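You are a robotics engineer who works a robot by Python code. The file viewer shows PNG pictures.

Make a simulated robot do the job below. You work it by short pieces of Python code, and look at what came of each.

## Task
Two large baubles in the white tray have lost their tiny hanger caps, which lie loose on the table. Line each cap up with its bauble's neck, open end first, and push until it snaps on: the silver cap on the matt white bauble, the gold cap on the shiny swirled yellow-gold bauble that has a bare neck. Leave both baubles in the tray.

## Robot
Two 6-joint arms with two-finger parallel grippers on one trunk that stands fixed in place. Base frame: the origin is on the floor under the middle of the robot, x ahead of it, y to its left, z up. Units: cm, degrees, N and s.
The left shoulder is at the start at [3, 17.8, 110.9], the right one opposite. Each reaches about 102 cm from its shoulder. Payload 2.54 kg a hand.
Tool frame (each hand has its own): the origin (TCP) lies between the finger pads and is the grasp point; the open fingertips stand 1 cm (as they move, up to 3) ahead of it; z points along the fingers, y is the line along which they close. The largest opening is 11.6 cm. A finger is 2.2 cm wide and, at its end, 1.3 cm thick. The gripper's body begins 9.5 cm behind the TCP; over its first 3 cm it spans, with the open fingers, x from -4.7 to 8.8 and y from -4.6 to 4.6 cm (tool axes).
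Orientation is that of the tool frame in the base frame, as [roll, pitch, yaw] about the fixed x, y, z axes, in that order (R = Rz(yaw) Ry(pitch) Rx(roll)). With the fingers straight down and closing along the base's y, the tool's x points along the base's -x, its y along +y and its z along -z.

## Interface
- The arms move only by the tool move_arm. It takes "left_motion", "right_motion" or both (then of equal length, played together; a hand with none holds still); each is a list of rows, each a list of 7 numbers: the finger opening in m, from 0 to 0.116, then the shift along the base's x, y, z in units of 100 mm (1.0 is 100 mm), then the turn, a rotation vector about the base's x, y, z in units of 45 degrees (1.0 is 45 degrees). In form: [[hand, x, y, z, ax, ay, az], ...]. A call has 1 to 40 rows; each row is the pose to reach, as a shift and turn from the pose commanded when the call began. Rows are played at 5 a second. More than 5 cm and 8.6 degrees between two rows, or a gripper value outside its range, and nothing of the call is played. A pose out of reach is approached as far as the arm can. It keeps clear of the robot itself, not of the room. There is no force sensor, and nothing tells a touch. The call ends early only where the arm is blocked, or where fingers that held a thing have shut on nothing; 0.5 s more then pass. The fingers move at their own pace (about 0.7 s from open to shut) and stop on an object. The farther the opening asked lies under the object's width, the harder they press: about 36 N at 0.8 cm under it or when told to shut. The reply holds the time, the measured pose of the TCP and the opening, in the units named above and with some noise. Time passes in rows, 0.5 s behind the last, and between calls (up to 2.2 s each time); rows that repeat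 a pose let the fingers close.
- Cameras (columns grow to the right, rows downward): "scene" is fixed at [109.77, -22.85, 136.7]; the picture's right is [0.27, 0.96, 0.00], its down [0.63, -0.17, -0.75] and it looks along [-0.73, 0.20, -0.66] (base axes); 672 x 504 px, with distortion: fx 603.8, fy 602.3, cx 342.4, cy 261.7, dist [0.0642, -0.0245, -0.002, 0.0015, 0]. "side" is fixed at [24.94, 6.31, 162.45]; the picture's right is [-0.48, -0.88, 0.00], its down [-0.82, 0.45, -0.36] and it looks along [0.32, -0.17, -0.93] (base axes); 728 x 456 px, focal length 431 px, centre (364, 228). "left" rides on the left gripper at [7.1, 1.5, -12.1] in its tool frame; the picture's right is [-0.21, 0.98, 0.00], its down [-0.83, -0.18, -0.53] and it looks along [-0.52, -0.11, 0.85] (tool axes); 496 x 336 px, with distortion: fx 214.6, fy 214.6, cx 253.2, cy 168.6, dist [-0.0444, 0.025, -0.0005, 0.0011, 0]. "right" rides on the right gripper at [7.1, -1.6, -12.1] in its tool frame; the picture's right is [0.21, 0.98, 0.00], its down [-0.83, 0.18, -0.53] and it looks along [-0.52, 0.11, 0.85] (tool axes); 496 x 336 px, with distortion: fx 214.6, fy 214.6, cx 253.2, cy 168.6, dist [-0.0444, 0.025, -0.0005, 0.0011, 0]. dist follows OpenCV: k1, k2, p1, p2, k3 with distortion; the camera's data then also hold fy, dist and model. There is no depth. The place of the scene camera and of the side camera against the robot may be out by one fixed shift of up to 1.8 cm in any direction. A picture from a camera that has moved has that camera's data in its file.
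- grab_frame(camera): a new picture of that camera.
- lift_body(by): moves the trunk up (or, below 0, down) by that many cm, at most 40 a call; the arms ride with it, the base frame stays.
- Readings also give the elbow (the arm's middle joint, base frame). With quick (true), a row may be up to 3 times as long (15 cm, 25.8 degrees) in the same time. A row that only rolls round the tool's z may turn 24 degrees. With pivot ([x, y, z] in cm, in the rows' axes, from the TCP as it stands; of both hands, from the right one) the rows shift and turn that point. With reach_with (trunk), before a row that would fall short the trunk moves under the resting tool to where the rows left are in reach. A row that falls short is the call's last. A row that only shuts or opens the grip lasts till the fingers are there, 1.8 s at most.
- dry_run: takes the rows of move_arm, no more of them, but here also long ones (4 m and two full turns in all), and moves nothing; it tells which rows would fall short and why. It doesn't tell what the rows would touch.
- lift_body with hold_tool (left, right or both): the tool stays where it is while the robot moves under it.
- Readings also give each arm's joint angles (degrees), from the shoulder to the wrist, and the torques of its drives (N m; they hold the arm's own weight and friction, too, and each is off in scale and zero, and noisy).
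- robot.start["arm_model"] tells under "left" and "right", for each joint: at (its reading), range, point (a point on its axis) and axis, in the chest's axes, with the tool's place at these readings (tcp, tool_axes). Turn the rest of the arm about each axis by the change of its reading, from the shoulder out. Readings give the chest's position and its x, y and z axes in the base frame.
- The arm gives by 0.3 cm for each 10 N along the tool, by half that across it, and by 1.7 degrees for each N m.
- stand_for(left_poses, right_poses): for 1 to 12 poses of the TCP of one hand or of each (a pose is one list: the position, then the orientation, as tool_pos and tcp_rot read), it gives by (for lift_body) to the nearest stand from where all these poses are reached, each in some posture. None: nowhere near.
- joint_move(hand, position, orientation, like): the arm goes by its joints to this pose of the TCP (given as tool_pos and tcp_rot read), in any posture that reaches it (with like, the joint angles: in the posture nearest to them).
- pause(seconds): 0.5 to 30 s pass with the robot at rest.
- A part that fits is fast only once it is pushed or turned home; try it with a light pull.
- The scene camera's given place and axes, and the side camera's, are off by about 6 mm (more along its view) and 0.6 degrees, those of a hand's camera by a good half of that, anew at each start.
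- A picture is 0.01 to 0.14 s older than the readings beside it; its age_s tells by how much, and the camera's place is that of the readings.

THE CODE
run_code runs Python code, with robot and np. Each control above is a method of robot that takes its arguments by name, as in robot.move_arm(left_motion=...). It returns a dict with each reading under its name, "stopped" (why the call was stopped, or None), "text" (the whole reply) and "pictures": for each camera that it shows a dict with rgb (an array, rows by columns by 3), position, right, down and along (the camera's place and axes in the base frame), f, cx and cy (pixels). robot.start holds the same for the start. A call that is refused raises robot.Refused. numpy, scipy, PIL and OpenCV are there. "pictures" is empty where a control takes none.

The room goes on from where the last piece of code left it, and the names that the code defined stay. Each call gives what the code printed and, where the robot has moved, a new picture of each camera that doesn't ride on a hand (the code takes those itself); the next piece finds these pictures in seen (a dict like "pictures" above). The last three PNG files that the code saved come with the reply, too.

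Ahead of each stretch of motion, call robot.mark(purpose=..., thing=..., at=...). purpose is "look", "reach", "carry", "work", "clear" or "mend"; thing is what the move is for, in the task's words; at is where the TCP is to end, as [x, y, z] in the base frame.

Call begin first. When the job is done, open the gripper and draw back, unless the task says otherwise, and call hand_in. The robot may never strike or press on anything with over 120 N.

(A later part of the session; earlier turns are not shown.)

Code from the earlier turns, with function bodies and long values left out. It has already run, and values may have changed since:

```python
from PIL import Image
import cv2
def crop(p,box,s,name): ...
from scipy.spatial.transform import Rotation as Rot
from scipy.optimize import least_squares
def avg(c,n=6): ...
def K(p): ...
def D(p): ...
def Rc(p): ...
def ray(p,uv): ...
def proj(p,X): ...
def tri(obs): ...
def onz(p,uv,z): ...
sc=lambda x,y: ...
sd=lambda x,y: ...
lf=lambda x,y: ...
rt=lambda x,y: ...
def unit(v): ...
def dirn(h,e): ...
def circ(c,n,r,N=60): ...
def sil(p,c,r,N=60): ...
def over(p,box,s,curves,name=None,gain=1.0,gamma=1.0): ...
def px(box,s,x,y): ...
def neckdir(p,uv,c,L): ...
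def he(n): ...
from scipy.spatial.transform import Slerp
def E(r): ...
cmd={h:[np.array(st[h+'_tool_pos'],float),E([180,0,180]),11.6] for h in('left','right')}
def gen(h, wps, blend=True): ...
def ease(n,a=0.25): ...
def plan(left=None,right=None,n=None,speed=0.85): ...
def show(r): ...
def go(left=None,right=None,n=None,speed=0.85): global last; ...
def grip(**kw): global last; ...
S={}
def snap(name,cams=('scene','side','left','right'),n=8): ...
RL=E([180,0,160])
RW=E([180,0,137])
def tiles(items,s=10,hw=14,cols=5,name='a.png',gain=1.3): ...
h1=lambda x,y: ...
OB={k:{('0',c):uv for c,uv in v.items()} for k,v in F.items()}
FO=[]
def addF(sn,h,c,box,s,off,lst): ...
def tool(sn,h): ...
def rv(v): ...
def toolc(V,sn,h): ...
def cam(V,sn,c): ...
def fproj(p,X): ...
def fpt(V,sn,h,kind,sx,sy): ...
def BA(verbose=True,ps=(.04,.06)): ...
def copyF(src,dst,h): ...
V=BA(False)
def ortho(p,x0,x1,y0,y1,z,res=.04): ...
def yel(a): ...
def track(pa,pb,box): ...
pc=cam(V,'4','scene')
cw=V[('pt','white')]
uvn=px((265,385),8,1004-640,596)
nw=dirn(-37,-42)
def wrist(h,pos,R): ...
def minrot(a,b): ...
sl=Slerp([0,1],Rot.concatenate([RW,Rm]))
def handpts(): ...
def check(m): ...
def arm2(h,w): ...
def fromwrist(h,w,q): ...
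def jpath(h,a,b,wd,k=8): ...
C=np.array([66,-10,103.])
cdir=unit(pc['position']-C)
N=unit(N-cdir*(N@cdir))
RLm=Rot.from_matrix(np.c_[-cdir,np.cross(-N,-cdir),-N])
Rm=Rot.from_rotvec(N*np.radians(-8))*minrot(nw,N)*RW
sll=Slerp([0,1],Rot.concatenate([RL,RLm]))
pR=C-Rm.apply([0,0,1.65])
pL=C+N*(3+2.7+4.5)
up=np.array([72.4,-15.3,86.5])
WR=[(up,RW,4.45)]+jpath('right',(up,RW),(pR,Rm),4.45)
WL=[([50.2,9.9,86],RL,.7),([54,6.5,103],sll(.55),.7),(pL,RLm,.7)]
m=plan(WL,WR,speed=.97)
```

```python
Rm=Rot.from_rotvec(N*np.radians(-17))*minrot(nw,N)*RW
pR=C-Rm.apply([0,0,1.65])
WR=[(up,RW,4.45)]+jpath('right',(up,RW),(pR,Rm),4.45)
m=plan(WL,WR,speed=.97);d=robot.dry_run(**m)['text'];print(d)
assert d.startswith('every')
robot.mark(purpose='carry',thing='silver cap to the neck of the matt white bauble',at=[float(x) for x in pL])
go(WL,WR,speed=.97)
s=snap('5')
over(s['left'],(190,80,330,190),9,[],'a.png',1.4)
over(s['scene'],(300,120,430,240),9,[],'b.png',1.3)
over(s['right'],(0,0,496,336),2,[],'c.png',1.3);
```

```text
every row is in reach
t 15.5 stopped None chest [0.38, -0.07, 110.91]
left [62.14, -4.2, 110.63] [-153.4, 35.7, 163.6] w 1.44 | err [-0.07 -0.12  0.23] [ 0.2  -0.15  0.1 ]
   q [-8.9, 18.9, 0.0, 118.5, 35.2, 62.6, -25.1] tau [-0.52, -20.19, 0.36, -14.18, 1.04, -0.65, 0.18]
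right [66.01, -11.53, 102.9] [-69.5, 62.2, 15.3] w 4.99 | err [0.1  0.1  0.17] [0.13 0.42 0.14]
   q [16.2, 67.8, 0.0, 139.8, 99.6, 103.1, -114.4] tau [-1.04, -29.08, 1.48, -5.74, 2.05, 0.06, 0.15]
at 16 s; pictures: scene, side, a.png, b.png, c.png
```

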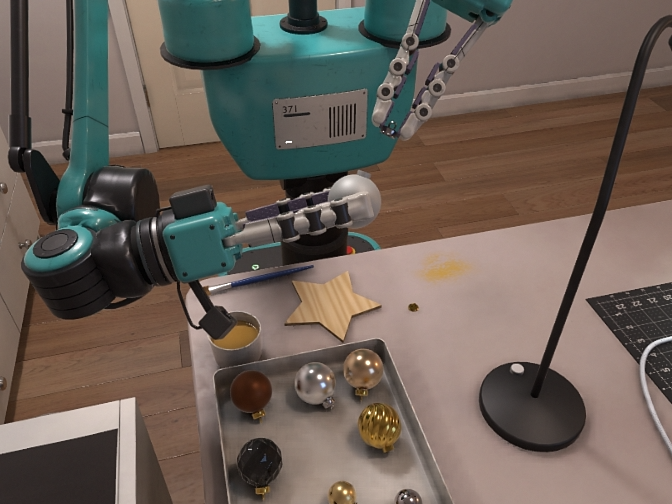

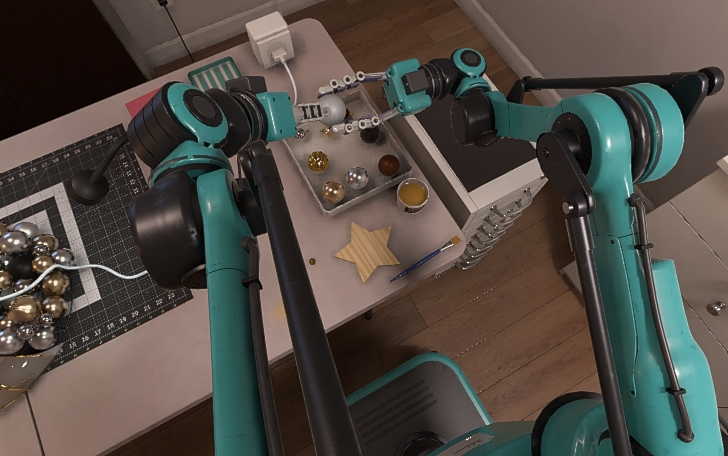

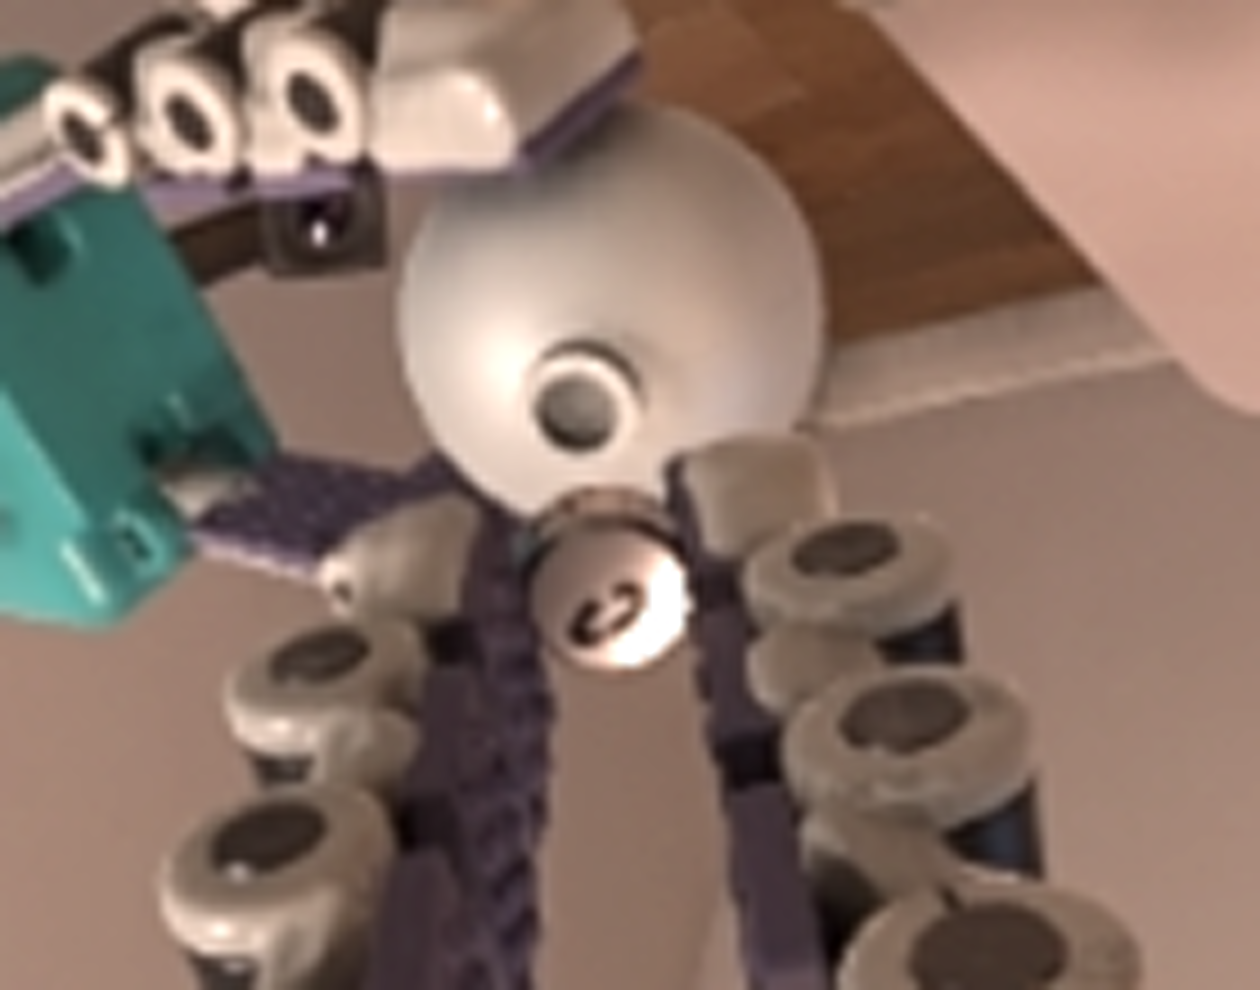

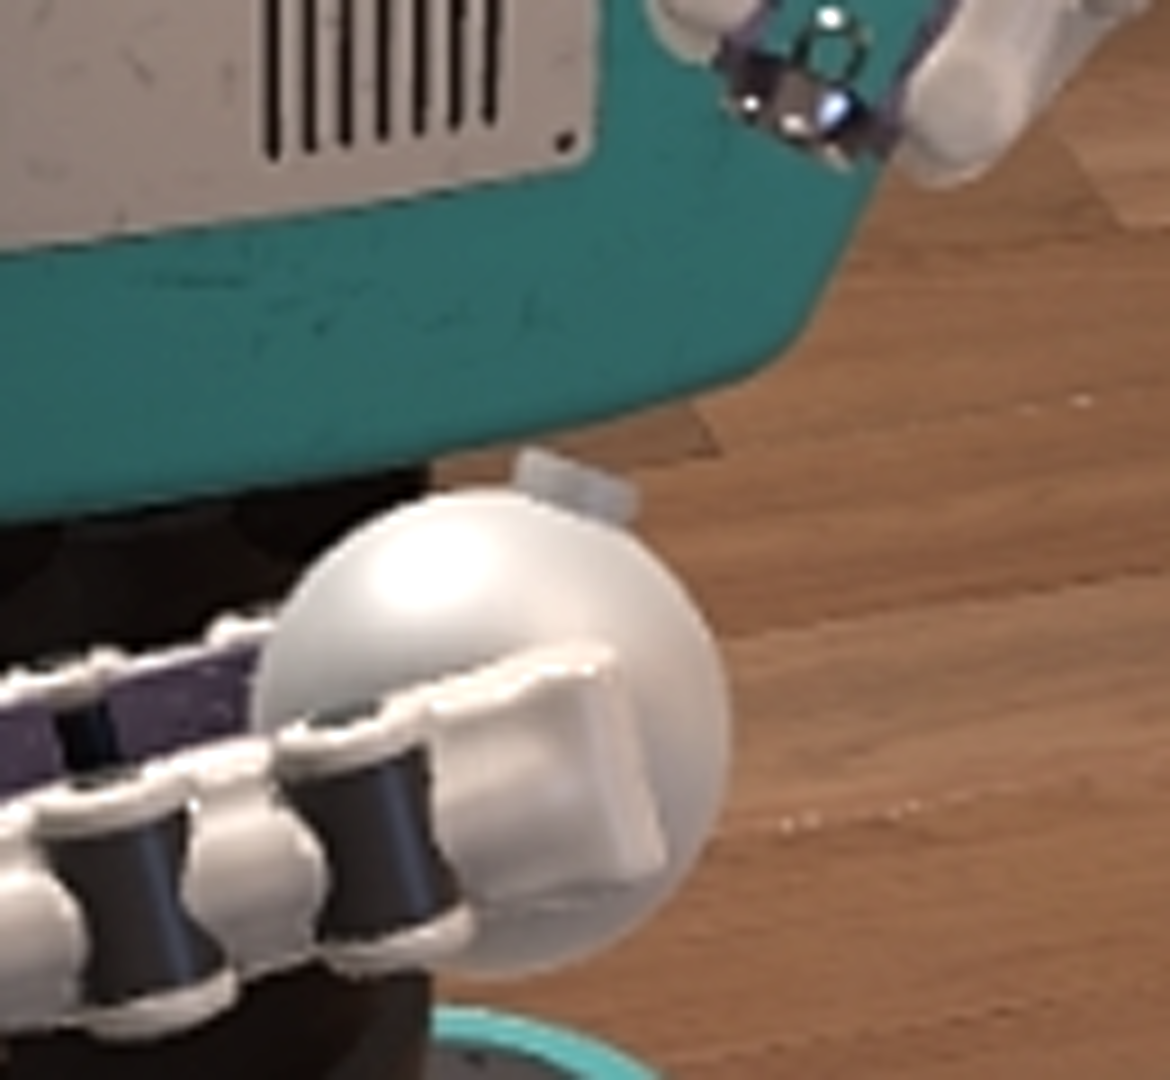

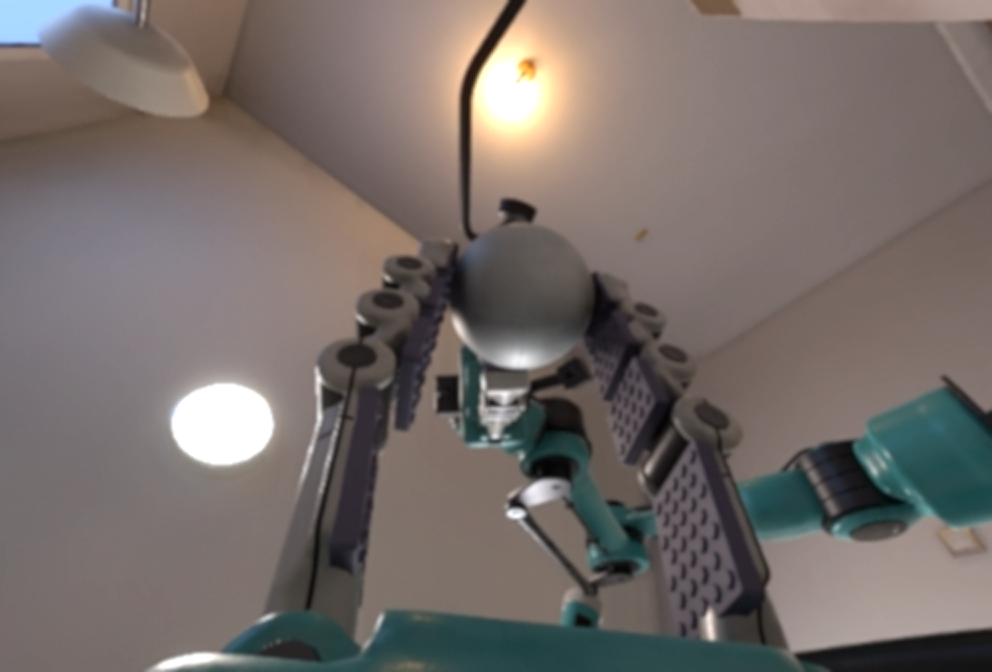

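```python
from scipy import ndimage as ndi
def dot(p,uv,rad):
    k=8;hw=int(np.ceil(rad*1.9))
    M=np.array([[k,0,hw*k-uv[0]*k],[0,k,hw*k-uv[1]*k]],float)
    g=cv2.warpAffine(p['rgb'].astype(np.float32).mean(2),M,(2*hw*k+1,)*2,flags=cv2.INTER_CUBIC)
    yy,xx=np.mgrid[:g.shape[0],:g.shape[1]];rr=np.hypot(xx-hw*k,yy-hw*k)/k
    gs=cv2.GaussianBlur(g,(0,0),rad*k*.3)
    i=np.unravel_index(np.argmin(np.where(rr<rad*.7,gs,1e9)),g.shape)
    lo=g[i];hi=np.percentile(g[(rr<rad*1.6)],75)
    lab,_=ndi.label(g<lo+.42*(hi-lo));mk=lab==lab[i]
    if mk[0].any() or mk[-1].any() or mk[:,0].any() or mk[:,-1].any() or mk.sum()/k/k>np.pi*rad*rad*1.3: return None
    return (uv[0]+(xx[mk].mean()-hw*k)/k,uv[1]+(yy[mk].mean()-hw*k)/k)
def ztip(hw): return -2.607+np.sqrt(5.37**2-(hw-1.678)**2)
def autoF(sn,h,cams,shift={}):
    hw=S[sn]['r'][h+'_width']/2+.06
    V.setdefault(('fing',sn,h),np.array([hw,ztip(hw),0]))
    FO[:]=[f for f in FO if not(f[0]==sn and f[1]==h and f[2] in cams)]
    t,R=toolc(V,sn,h);it=[]
    for c in cams:
        p=cam(V,sn,c);sx=1 if (p['position']-t)@R[:,0]>0 else -1
        for kind in(1,2,3):
            for sy in(-1,1):
                X=t+R@fpt(V,sn,h,kind,sx,sy);uv=fproj(p,X)[0]+shift.get(c,0);rad=.42*p['f']/((X-p['position'])@p['along'])
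                u=dot(p,uv,rad)
                if u is not None: u=dot(p,u,rad)
                if u is not None: FO.append((sn,h,c,kind,sx,sy,u));it.append((p,u))
                else: print('miss',c,kind,sy)
    return it
it=autoF('5','left',['left','scene'])
tiles(it,s=8,hw=12,cols=6,name='a.png')
a=over(s['left'],(238,110,278,162),20,[],None,1.15)
Image.fromarray(a).save('b.png')
over(s['scene'],(372,110,408,146),24,[],'c.png',1.5);
```

```text
miss left 3 -1
miss left 3 1
miss scene 3 1
at 16 s; pictures: a.png, b.png, c.png
```

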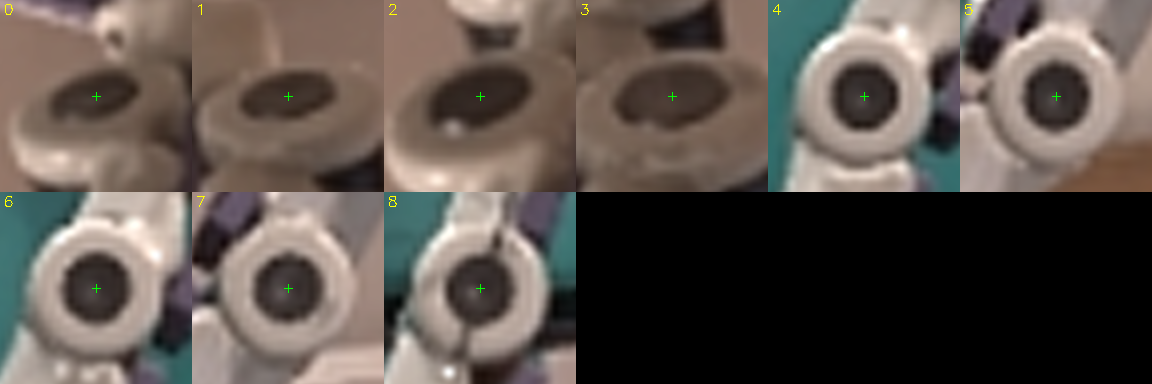

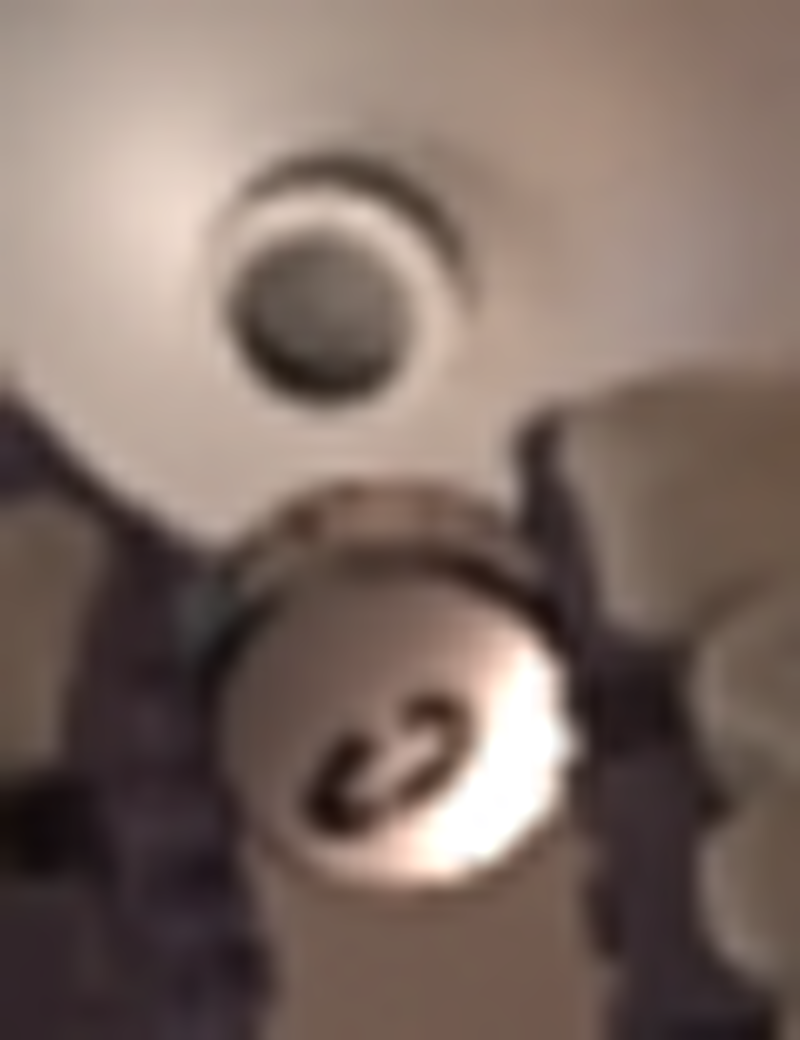

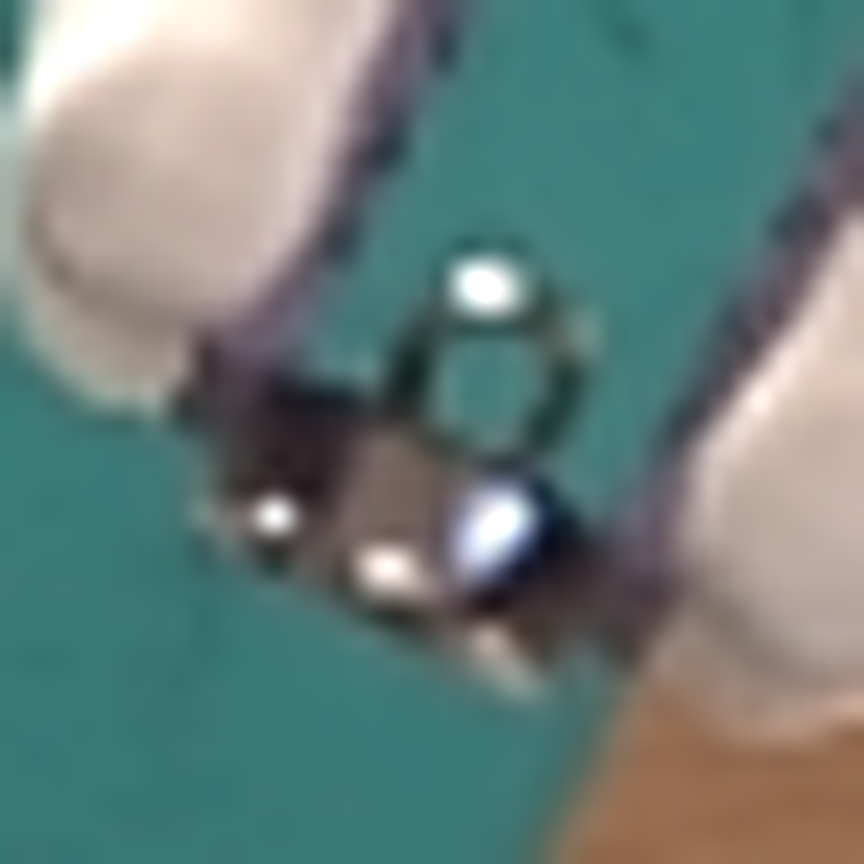

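```python
def edgefit(p,c,r,w=3.,N_=90,free_r=True):
    img=p['rgb'].astype(float);c=np.array(c,float)
    for it,ww in enumerate([w,2,1.5]):
        uv=fproj(p,sil(p,c,r,N_))[:-1];u0=uv.mean(0);pts=[]
        for q in uv:
            d=unit(q-u0);ts=np.arange(-ww,ww+.01,.1);xy=q+np.outer(ts,d)
            pr=np.array([ndi.map_coordinates(img[...,k],[xy[:,1],xy[:,0]],order=3,prefilter=False) for k in range(3)])
            g=np.linalg.norm(np.gradient(pr,axis=1),axis=0)*10;i=np.argmax(g)
            if 1<i<len(ts)-2 and g[i]>10: pts.append(xy[i])
        rays=np.array([ray(p,q)[1] for q in pts]);o=p['position']
        def f(x): v=x-o;d=np.linalg.norm(v);return np.r_[(np.arccos(rays@v/d)-np.arcsin(r/d))*p['f'],0 if free_r else (d-np.linalg.norm(c-o))*100]
        best=None;rs=np.random.RandomState(0)
        for _ in range(300):
            a=np.linalg.solve(rays[rs.choice(len(rays),3,False)],np.ones(3));ca=1/np.linalg.norm(a)
            if ca>=1: continue
            x=o+unit(a)*r/np.sqrt(1-ca*ca);sc_=np.minimum(np.abs(f(x)[:-1]),.4).sum()
            if best is None or sc_<best[0]:best=(sc_,x)
        c=least_squares(f,best[1] if free_r else c,loss='cauchy',f_scale=.2).x;e=f(c)[:-1]
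    print(' edge inliers',(abs(e)<.4).sum(),'rms %.2f'%e[abs(e)<.4].std(),'dist %.2f'%np.linalg.norm(c-o))
    return tuple(fproj(p,c)[0]),np.linalg.norm(c-o)
pl=cam(V,'5','left');ps=cam(V,'5','scene');pd=cam(V,'5','side')
c0=tri([(pl,px((190,80),9,611,315)),(ps,px((300,120),9,491,732))])[0]
OB['w5']={('5',k):edgefit(p,c0,2.5)[0] for k,p in(('left',pl),('scene',ps),('side',pd),('right',cam(V,'5','right')))}
OB['n5']={('5','left'):px((238,110),20,325,316),('5','scene'):px((300,120),9,583,467)}
OB['ct5']={('5','left'):px((238,110),20,392,733),('5','scene'):px((372,110),24,447,437)}
it=autoF('5','right',['right'])
V=BA(False,ps=(.08,.08))
t,R=toolc(V,'5','left');pl=cam(V,'5','left');ps=cam(V,'5','scene')
inL=lambda X:R.T@(X-t)
print(t,V[('fing','5','left')],V[('cam','left')],V[('cam','right')],V[('pose','5','left')],V[('pose','5','right')])
for k in('w5','n5','ct5'):print(k,inL(V[('pt',k)]),tri([(cam(V,*o),uv) for o,uv in OB[k].items()])[1])
n5=V[('pt','n5')]-V[('pt','w5')];print('L',np.linalg.norm(n5),R.T@unit(n5),'dist',np.linalg.norm(V[('pt','w5')]-pl['position']))
def onplane(p,uv,X,n): o,d=ray(p,uv);return o+d*((X-o)@n)/(d@n)
for q in[(193,517),(545,700),(369,608),(485,375),(447,437)]:print(q,inL(onplane(ps,px((372,110),24,*q),t,R[:,0])))
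for q in[(524,443),(641,493)]:print(q,inL(onplane(ps,px((300,120),9,*q),V[('pt','n5')],R[:,0])))
ct=V[('pt','ct5')];cv=[circ(ct,R[:,2],.68),circ(ct+R[:,2]*.7,R[:,2],.77),circ(V[('pt','n5')],n5,.47),circ(V[('pt','n5')],n5,.65),sil(pl,V[('pt','w5')],2.5)]
over(pl,(228,90,288,162),14,cv,'a.png',1.15);cv[-1]=sil(ps,V[('pt','w5')],2.5)
over(ps,(320,112,410,232),9,cv,'b.png',1.3);
```

```text
edge inliers 58 rms 0.12 dist 23.52
 edge inliers 65 rms 0.15 dist 56.26
 edge inliers 55 rms 0.16 dist 72.52
 edge inliers 50 rms 0.20 dist 15.00
miss right 1 1
miss right 3 -1
miss right 3 1
rms 0.268205004179312
  big ('silver', ('0', 'right'), array([ 0.67, -0.72]))
  big ('btip', ('0', 'left'), array([ 0.01, -0.99]))
  big ('pink2', ('0', 'left'), array([0.85, 0.97]))
  big (('1', 'right', 'right'), (0, -1, 1), array([-1.09,  0.41]))
  big (('0', 'right', 'right'), (0, 1, -1), array([-0.67,  0.79]))
  big (('0', 'right', 'right'), (0, -1, -1), array([-0.56,  1.58]))
  big (('0', 'left', 'scene'), (0, -1, 1), array([-0.96, -0.91]))
  big (('2', 'right', 'right'), (0, -1, 1), array([-0.99,  0.39]))
[ 62.1   -4.15 110.52] [0.72 2.75 0.  ] [ 0.08 -0.2  -0.36 -0.07  0.39  0.26] [-0.65 -0.33  0.49 -0.13  0.18  0.19] [ 0.01 -0.03  0.07 -0.01 -0.   -0.  ] [ 0.11  0.1  -0.13 -0.    0.   -0.  ]
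w5 [-0.01  0.15 10.06] [0.02, 0.02, 0.04, 0.02]
n5 [ 0.02 -0.26  7.16] [0.01, 0.01]
ct5 [ 0.   -0.01  2.54] [0.01, 0.01]
L 2.9319747661920563 [ 0.01 -0.14 -0.99] dist 23.66632094526227
(193, 517) [ 0.   -0.75  3.25]
(545, 700) [-0.    0.78  3.24]
(369, 608) [0.   0.02 3.24]
(485, 375) [ 0.   -0.01  2.27]
(447, 437) [ 0.   -0.02  2.54]
(524, 443) [ 0.02 -0.92  7.22]
(641, 493) [0.02 0.39 7.11]
at 16 s; pictures: a.png, b.png
```

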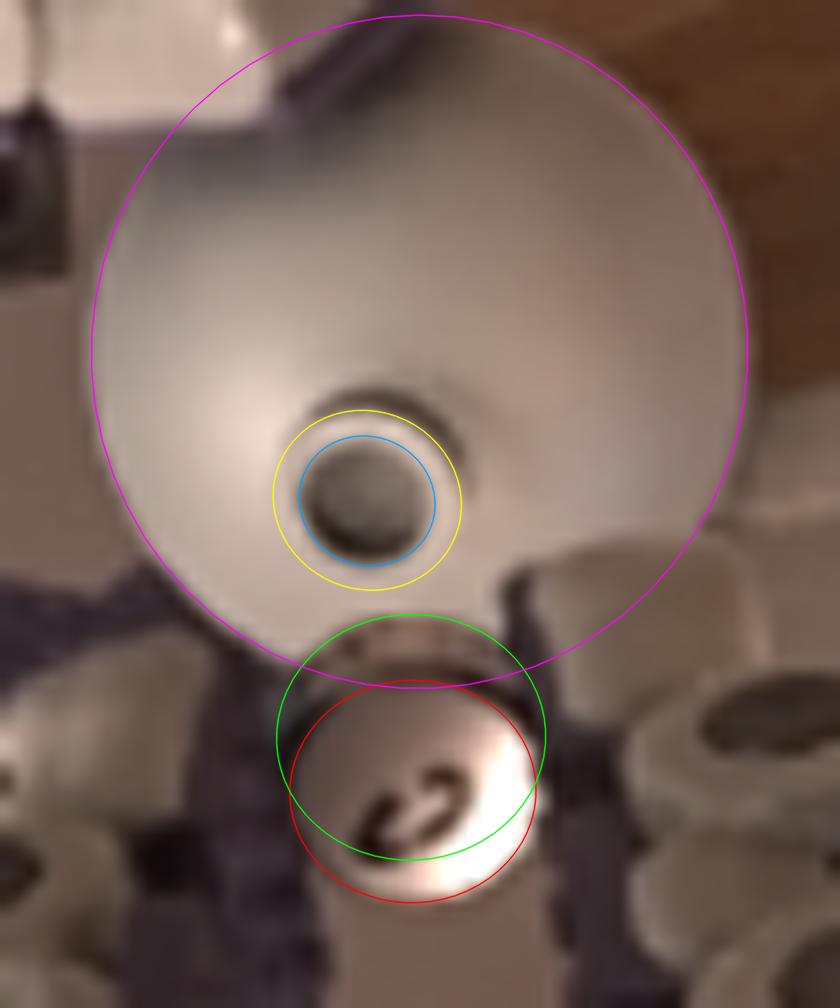

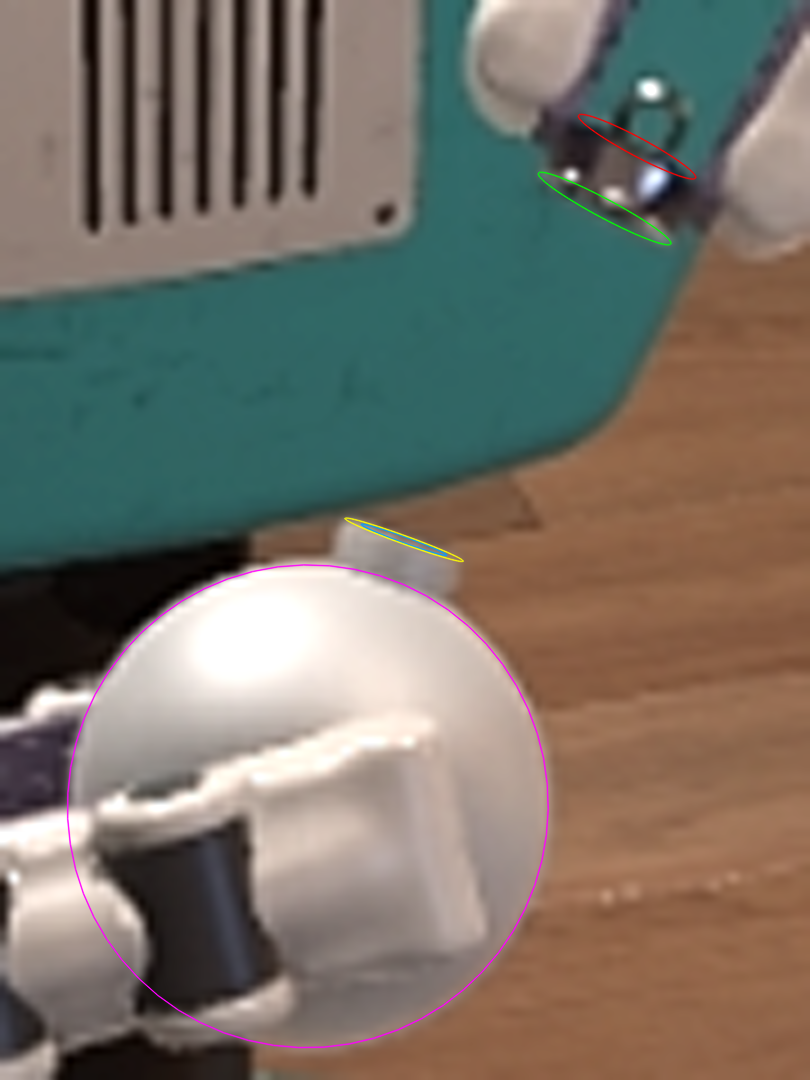

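```python
def align(sn,w,n,zc,capxy=(0,0),capax=(0,0,1)):
    t,R=toolc(V,sn,'left');tr,Rr=toolc(V,sn,'right');ax=unit(capax)
    dR=minrot(unit(n),-R@ax)
    nr=cmd['right'][0]+(w+dR.apply(tr-w)-tr)
    goal=np.array([*capxy,2.54])+ax*(zc-2.54)
    nl=cmd['left'][0]+(w-(t+R@goal))
    return [(nl,cmd['left'][1],cmd['left'][2])],[(nr,dR*cmd['right'][1],cmd['right'][2])]
WL,WR=align('5',V[('pt','w5')],n5,6.7)
robot.mark(purpose='carry',thing='silver cap, lined up with the neck of the matt white bauble',at=[float(x) for x in WL[0][0]])
go(WL,WR,n=5)
s=snap('6')
over(s['left'],(220,105,310,185),12,[],'a.png',1.2)
over(s['scene'],(325,140,405,235),10,[],'b.png',1.3)
over(s['side'],(300,85,360,135),14,[],'c.png',1.3);
```

```text
t 17.1 stopped None chest [0.38, -0.08, 110.91]
left [63.44, -5.74, 108.02] [-153.5, 35.4, 163.6] w 1.44 | err [-0.1   0.17  0.12] [0.36 0.11 0.16]
   q [-10.4, 23.3, 0.0, 121.8, 34.5, 61.8, -23.6] tau [-1.76, -20.33, 0.62, -13.23, 0.99, -0.76, 0.23]
right [65.77, -11.46, 103.14] [-82.3, 64.9, -1.1] w 4.99 | err [0.01 0.17 0.22] [0.06 0.08 0.02]
   q [16.9, 61.7, 0.0, 141.3, 93.3, 98.7, -114.7] tau [-0.27, -27.93, 1.25, -6.13, 2.11, 0.23, 0.11]
at 17 s; pictures: scene, side, a.png, b.png, c.png
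```

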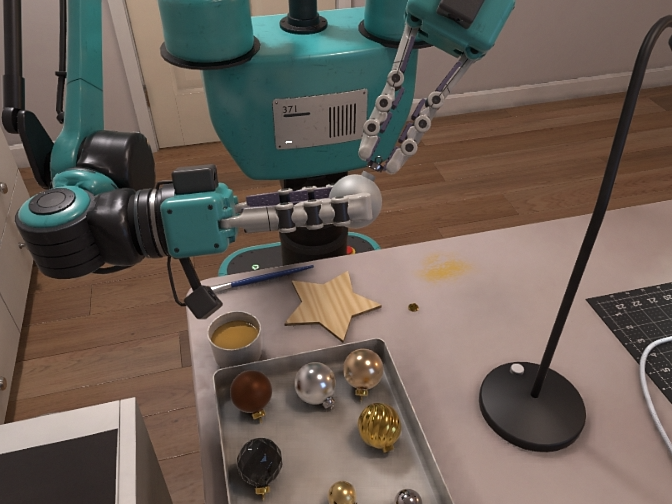

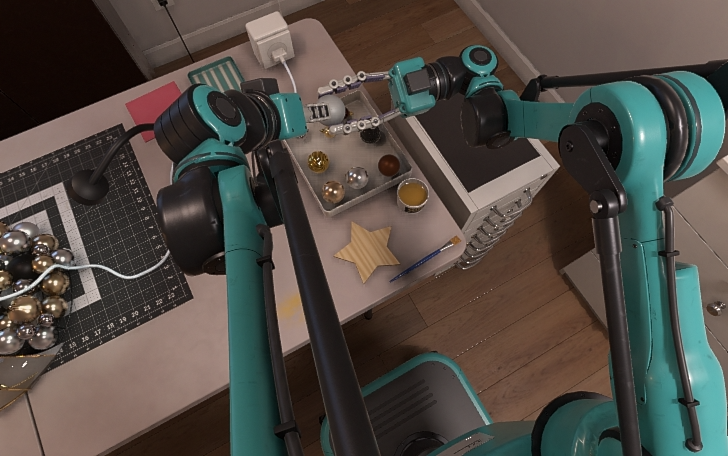

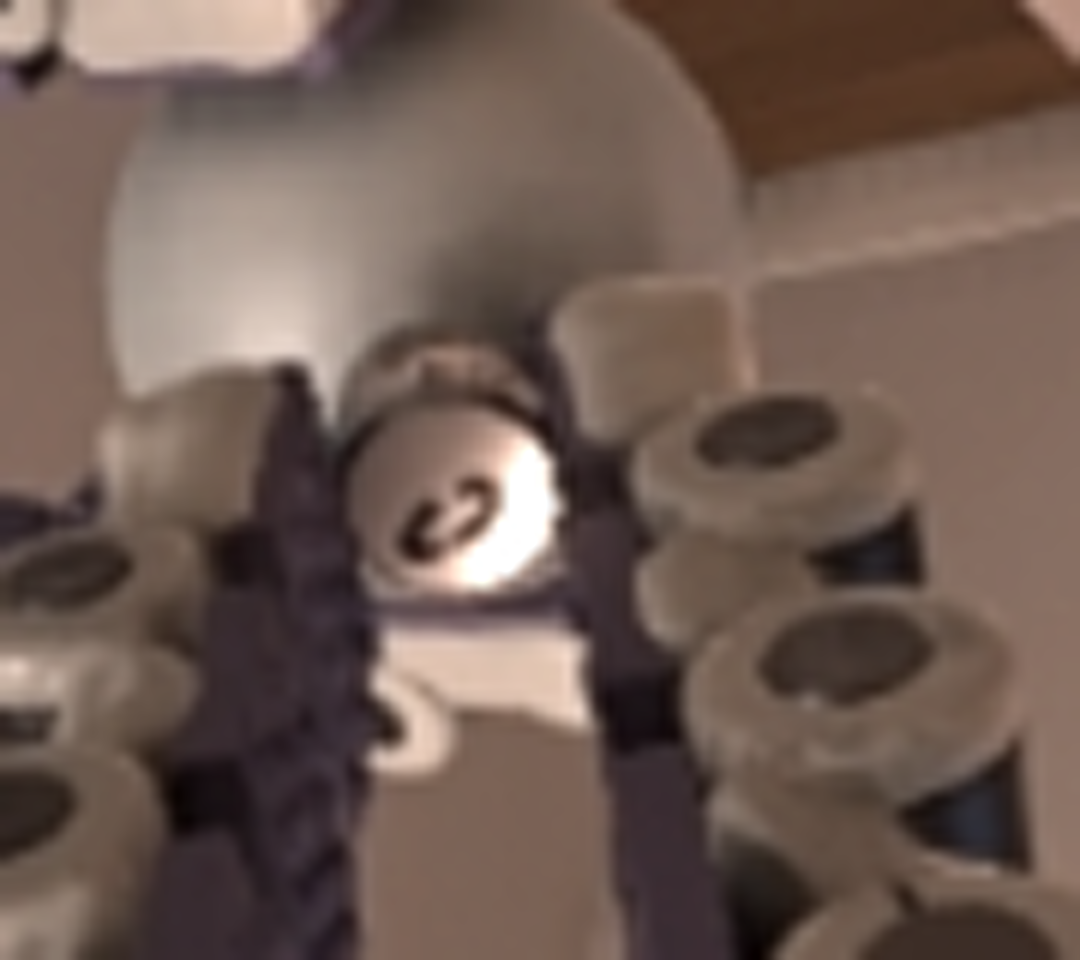

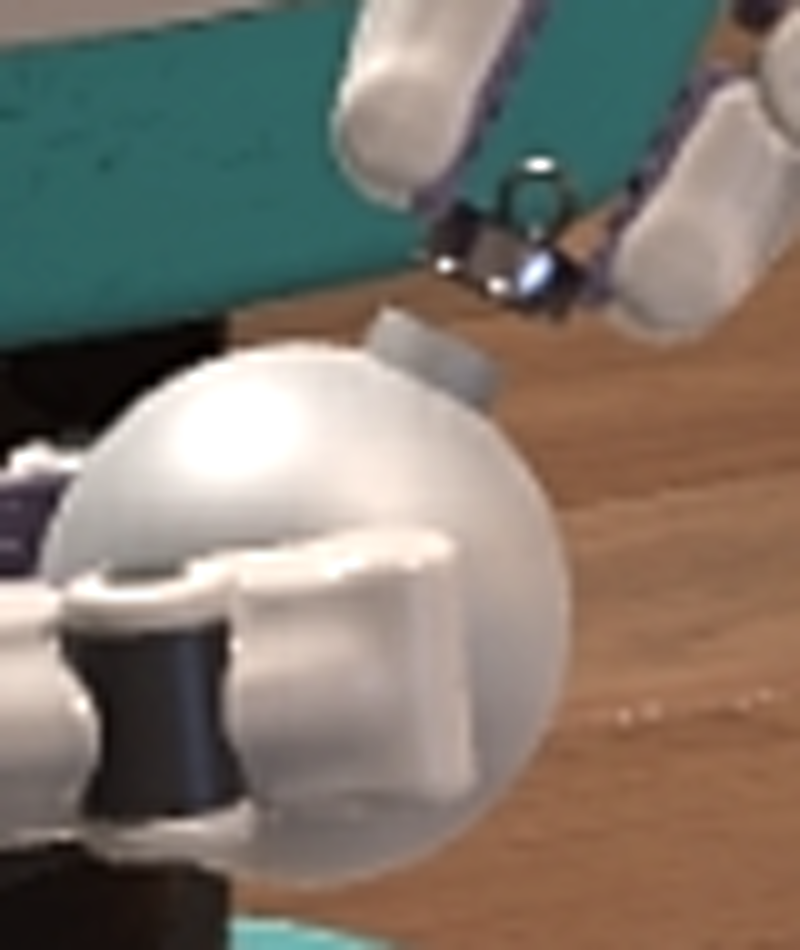

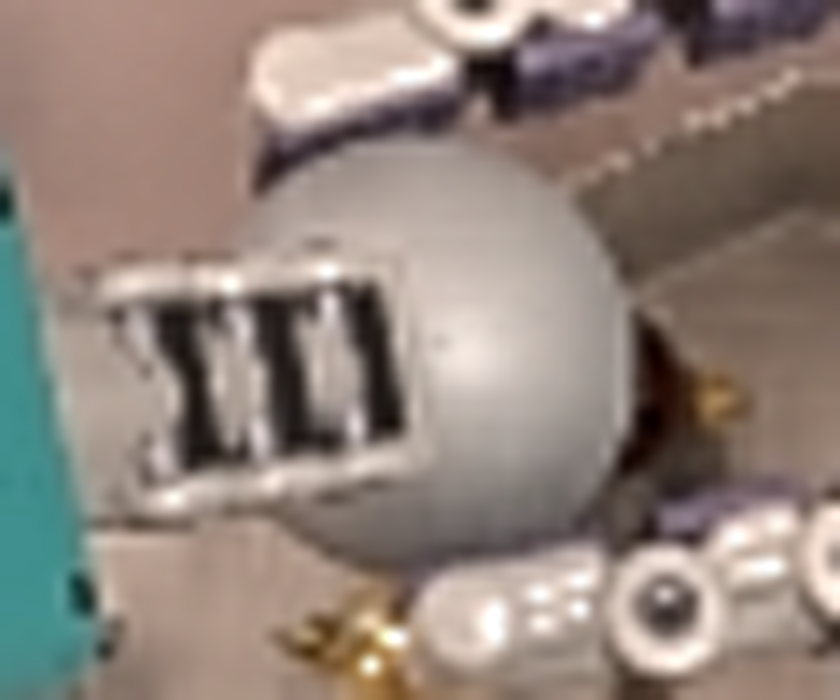

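```python
def localpose(sn,ref='5',fing=None):
    V[('fing',sn,'left')]=V[('fing',ref,'left')].copy() if fing is None else np.array(fing)
    V.pop(('pose',sn,'left'),None)
    for _ in range(2):
        autoF(sn,'left',['scene']);ob=[f for f in FO if f[0]==sn and f[1]=='left' and f[2]=='scene'];ps=cam(V,sn,'scene')
        FO[:]=[f for f in FO if f[0]!=sn]
        def f(x):
            V[('pose',sn,'left')]=x;t,R=toolc(V,sn,'left')
            return np.r_[np.concatenate([(fproj(ps,t+R@fpt(V,sn,'left',*o[3:6]))[0]-o[6])/.15 for o in ob]),x[:3]/.12,x[3:]/.1]
        o=least_squares(f,np.zeros(6),loss='soft_l1');e=f(o.x)
    print(' pose corr',o.x,'n',len(ob),'rms px %.2f'%(e[:-6].std()*.15))
    return toolc(V,sn,'left')
def ball(sn,c0,r=2.49,cams=('left','scene')):
    ob=[(cam(V,sn,k),edgefit(cam(V,sn,k),c0,r,free_r=False,w=2.5)[0]) for k in cams]
    return tri(ob)
t,R=localpose('6');w6,e=ball('6',V[('pt','w5')]);print(inL(w6),e)
print('with side',inL(ball('6',w6,cams=('left','scene','side'))[0]))
ps=cam(V,'6','scene');pl=cam(V,'6','left')
for q in[(386,306),(505,366),(537,205)]:print(q,inL(onplane(ps,px((325,140),10,*q),t,R[:,0])))
def view(sn,w,n,r=2.49,capxy=(0,0),ctz=2.54):
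    t,R=toolc(V,sn,'left');ct=t+R@[*capxy,ctz];ims=[]
    for c in('left','scene'):
        p=cam(V,sn,c);u=np.round(fproj(p,w+n*1.3)[0]).astype(int);bx=(u[0]-42,u[1]-44,u[0]+42,u[1]+44)
        ims.append(over(p,bx,9,[circ(ct,R[:,2],.68),circ(ct+R[:,2]*.7,R[:,2],.77),circ(w+n*2.94,n,.65),circ(w+n*2.41,n,.65),sil(p,w,r)],None,1.3))
    Image.fromarray(np.hstack(ims)).save('a.png')
view('6',w6,-R[:,2])
```

```text
pose corr [ 0.11  0.01 -0.01  0.01  0.01 -0.  ] n 6 rms px 0.06
 edge inliers 39 rms 0.18 dist 20.58
 edge inliers 43 rms 0.17 dist 56.95
[-0.03 -0.12  6.69] [0.02, 0.02]
 edge inliers 40 rms 0.18 dist 20.52
 edge inliers 42 rms 0.17 dist 57.04
 edge inliers 63 rms 0.14 dist 72.66
with side [-0.07 -0.11  6.7 ]
(386, 306) [-0.   -0.78  3.76]
(505, 366) [-0.    0.46  3.74]
(537, 205) [-0.    0.03  2.29]
at 17 s; pictures: a.png
```

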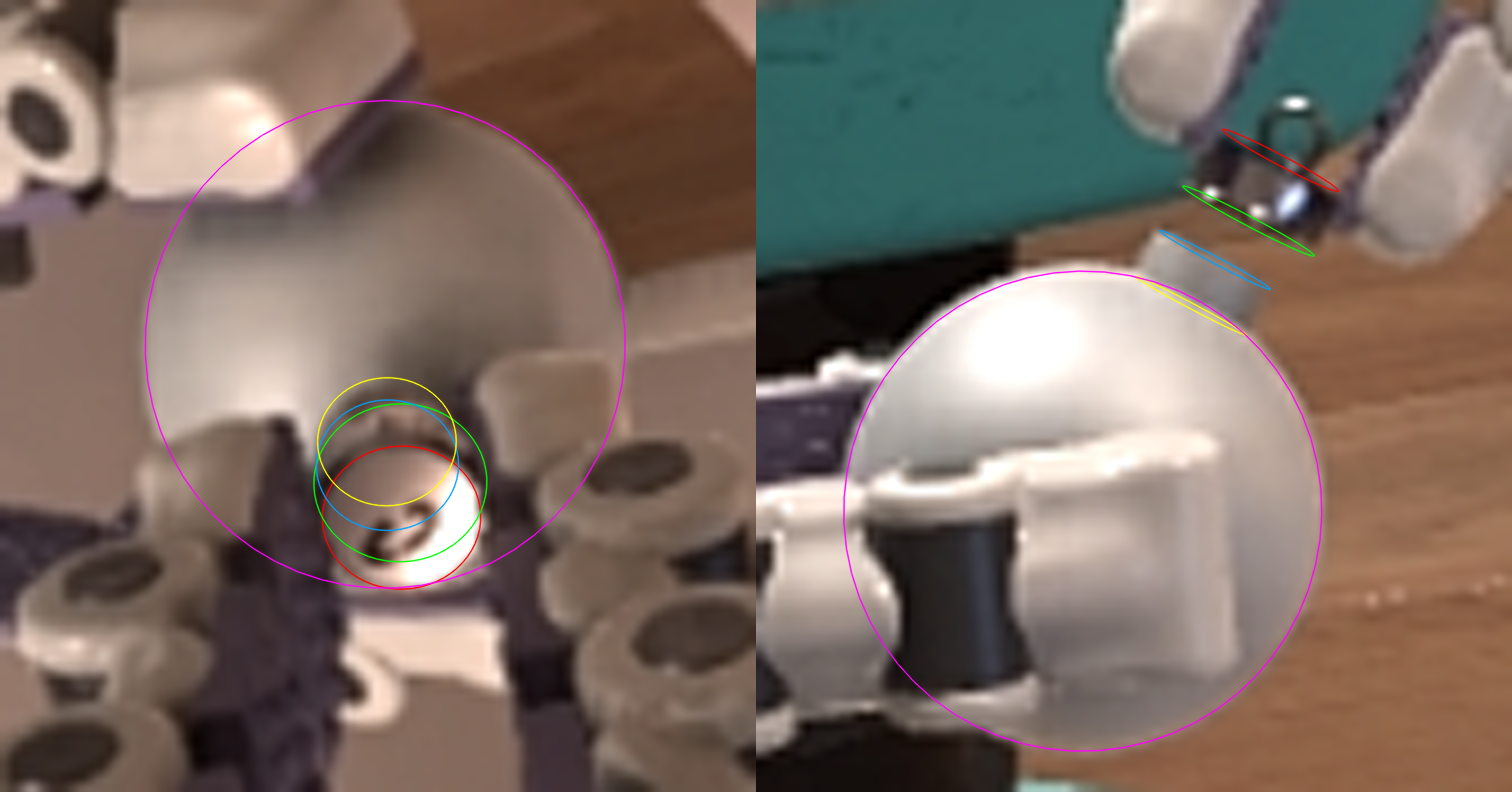

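```python
def stepL(d,n=3,w=None):
    return [(cmd['left'][0]+cmd['left'][1].apply(d),cmd['left'][1],cmd['left'][2] if w is None else w)]
W=stepL([-.03,-.14,.45])
robot.mark(purpose='work',thing='push the silver cap onto the matt white bauble',at=[float(x) for x in stepL([-.03,-.14,1.0])[0][0]])
go(W,n=3)
s=snap('7');t,R=localpose('7');w7,e=ball('7',w6);print(inL(w7),e,w7)
view('7',w7,-R[:,2]);over(s['scene'],(345,145,395,195),16,[],'b.png',1.4);
```

```text
t 18.1 stopped None chest [0.38, -0.08, 110.91]
left [63.59, -6.21, 107.87] [-153.5, 35.4, 163.6] w 1.44 | err [-0.07  0.07  0.23] [0.36 0.11 0.16]
   q [-10.9, 23.8, 0.0, 122.1, 34.3, 61.5, -23.2] tau [-1.89, -20.61, 0.39, -13.19, 1.06, -0.82, 0.21]
right [65.76, -11.45, 103.15] [-82.3, 64.9, -1.0] w 4.99 | err [-0.    0.18  0.23] [0.06 0.08 0.12]
   q [16.8, 61.7, 0.0, 141.3, 93.3, 98.7, -114.7] tau [-0.33, -27.28, 1.0, -5.59, 2.11, 0.2, 0.12]
miss scene 3 -1
miss scene 3 -1
 pose corr [ 0.04  0.09 -0.01  0.01 -0.    0.  ] n 5 rms px 0.07
 edge inliers 43 rms 0.15 dist 20.05
 edge inliers 46 rms 0.17 dist 57.04
[-0.09  0.12  6.2 ] [0.01, 0.01] [ 65.95  -9.72 103.13]
at 18 s; pictures: scene, side, a.png, b.png
```

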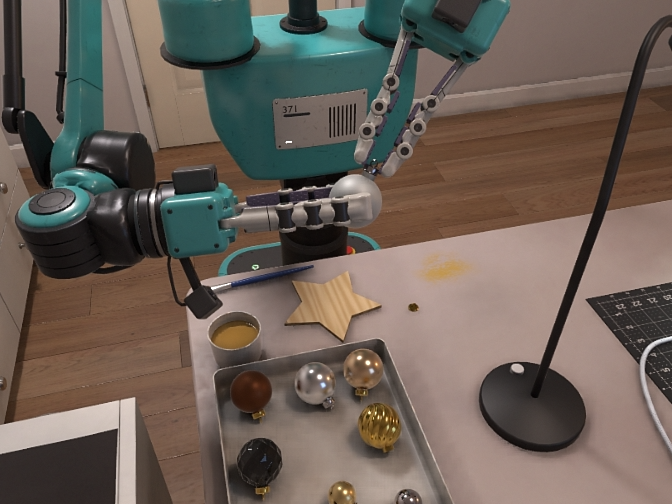

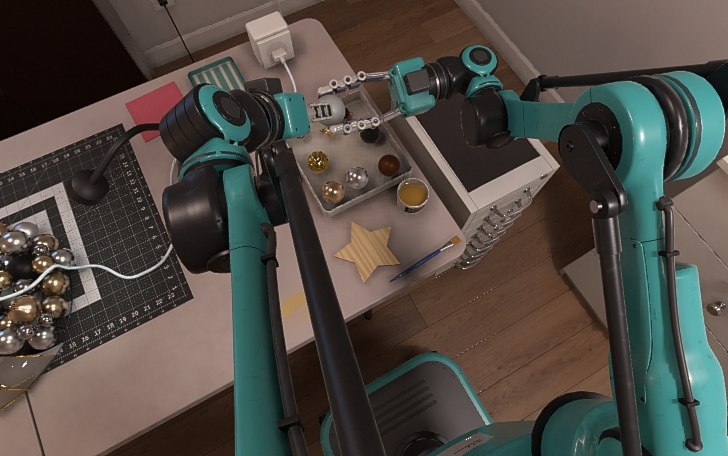

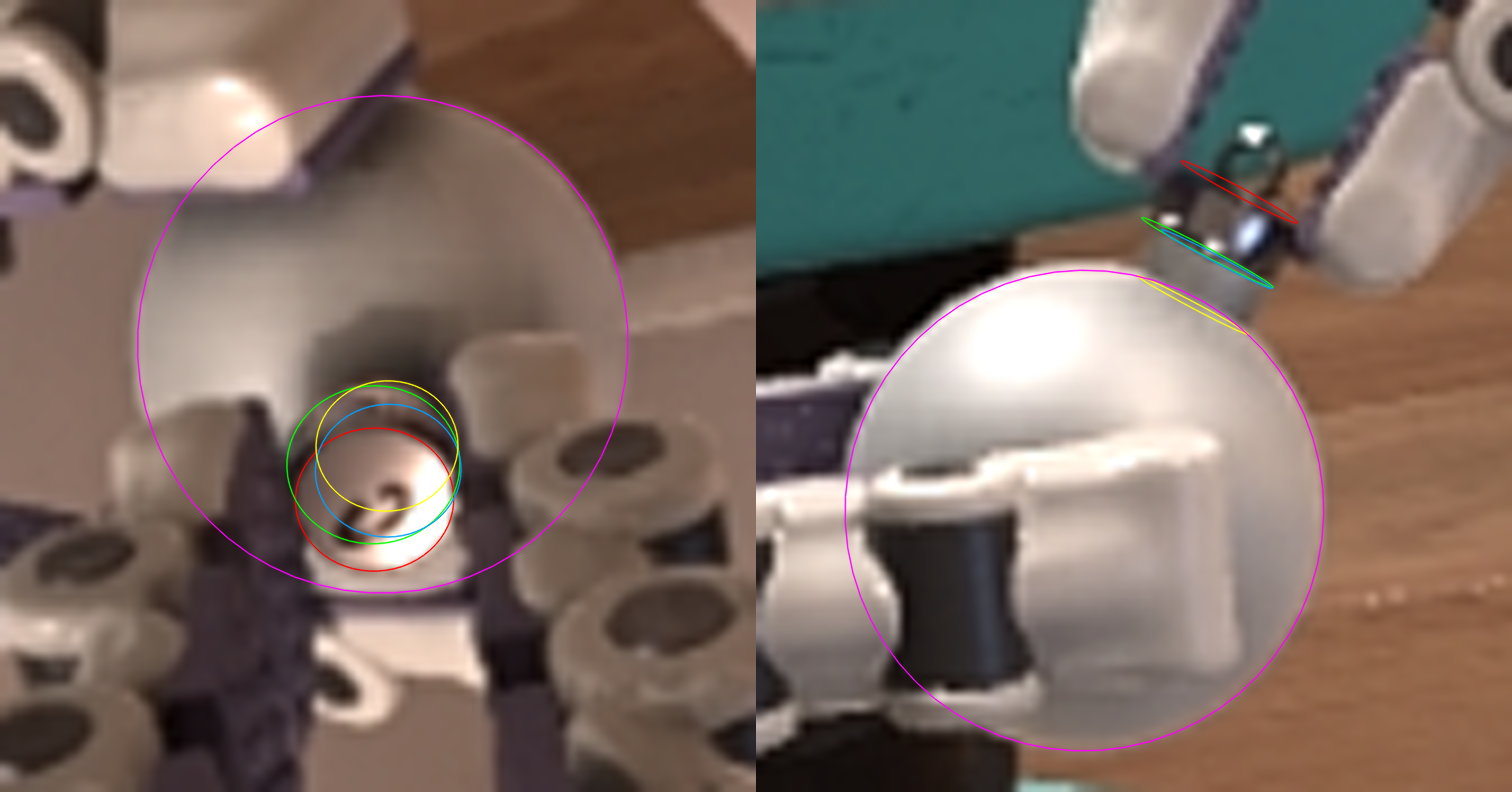

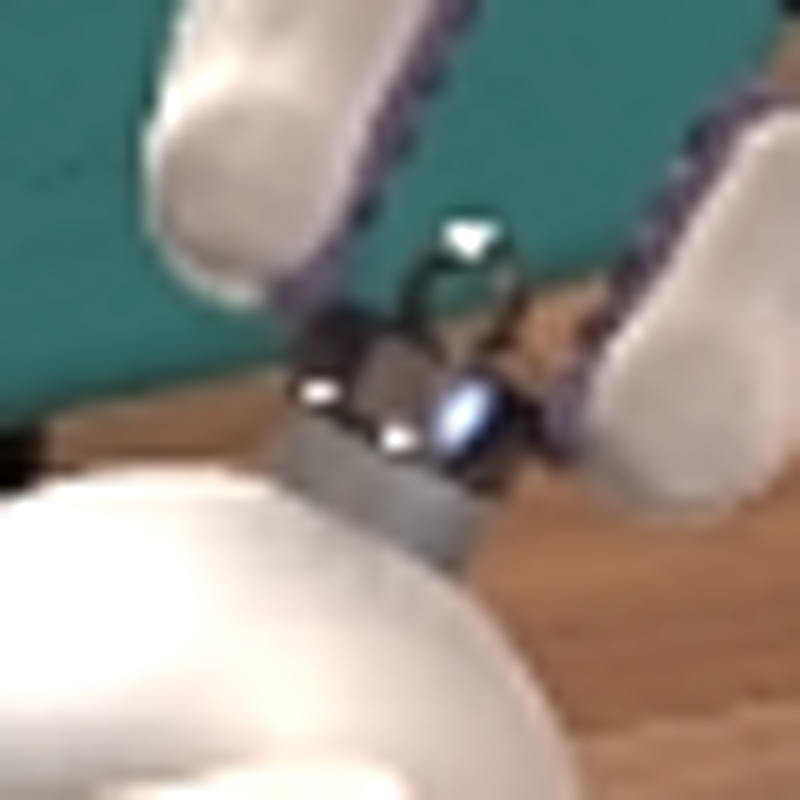

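```python
go(stepL([-.08,.07,.15])+stepL([-.08,.07,.48]),n=3)
s=snap('8');t,R=localpose('8');w8,e=ball('8',w7);print(inL(w8),e,w8)
view('8',w8,-R[:,2]);over(s['scene'],(345,145,395,195),16,[],'b.png',1.4);
```

```text
t 19.0 stopped None chest [0.38, -0.08, 110.91]
left [63.7, -6.39, 107.49] [-153.4, 35.7, 163.6] w 1.44 | err [-0.24  0.13  0.17] [ 0.2  -0.15  0.1 ]
   q [-11.1, 24.2, 0.0, 122.3, 34.2, 61.4, -23.0] tau [-2.62, -20.15, 0.6, -12.73, 1.0, -0.76, 0.23]
right [65.77, -11.51, 103.12] [-82.4, 64.9, -1.3] w 4.99 | err [0.01 0.12 0.2 ] [ 0.02  0.08 -0.09]
   q [16.9, 61.8, 0.0, 141.3, 93.2, 98.8, -114.7] tau [-1.28, -27.54, 0.73, -6.29, 2.48, 0.45, 0.09]
miss scene 3 1
miss scene 3 1
 pose corr [ 0.14  0.03 -0.13 -0.03  0.02 -0.02] n 5 rms px 0.08
 edge inliers 42 rms 0.15 dist 19.73
 edge inliers 47 rms 0.17 dist 56.97
[-0.02  0.07  5.94] [0.01, 0.01] [ 65.96  -9.78 103.1 ]
at 19 s; pictures: scene, side, a.png, b.png
```

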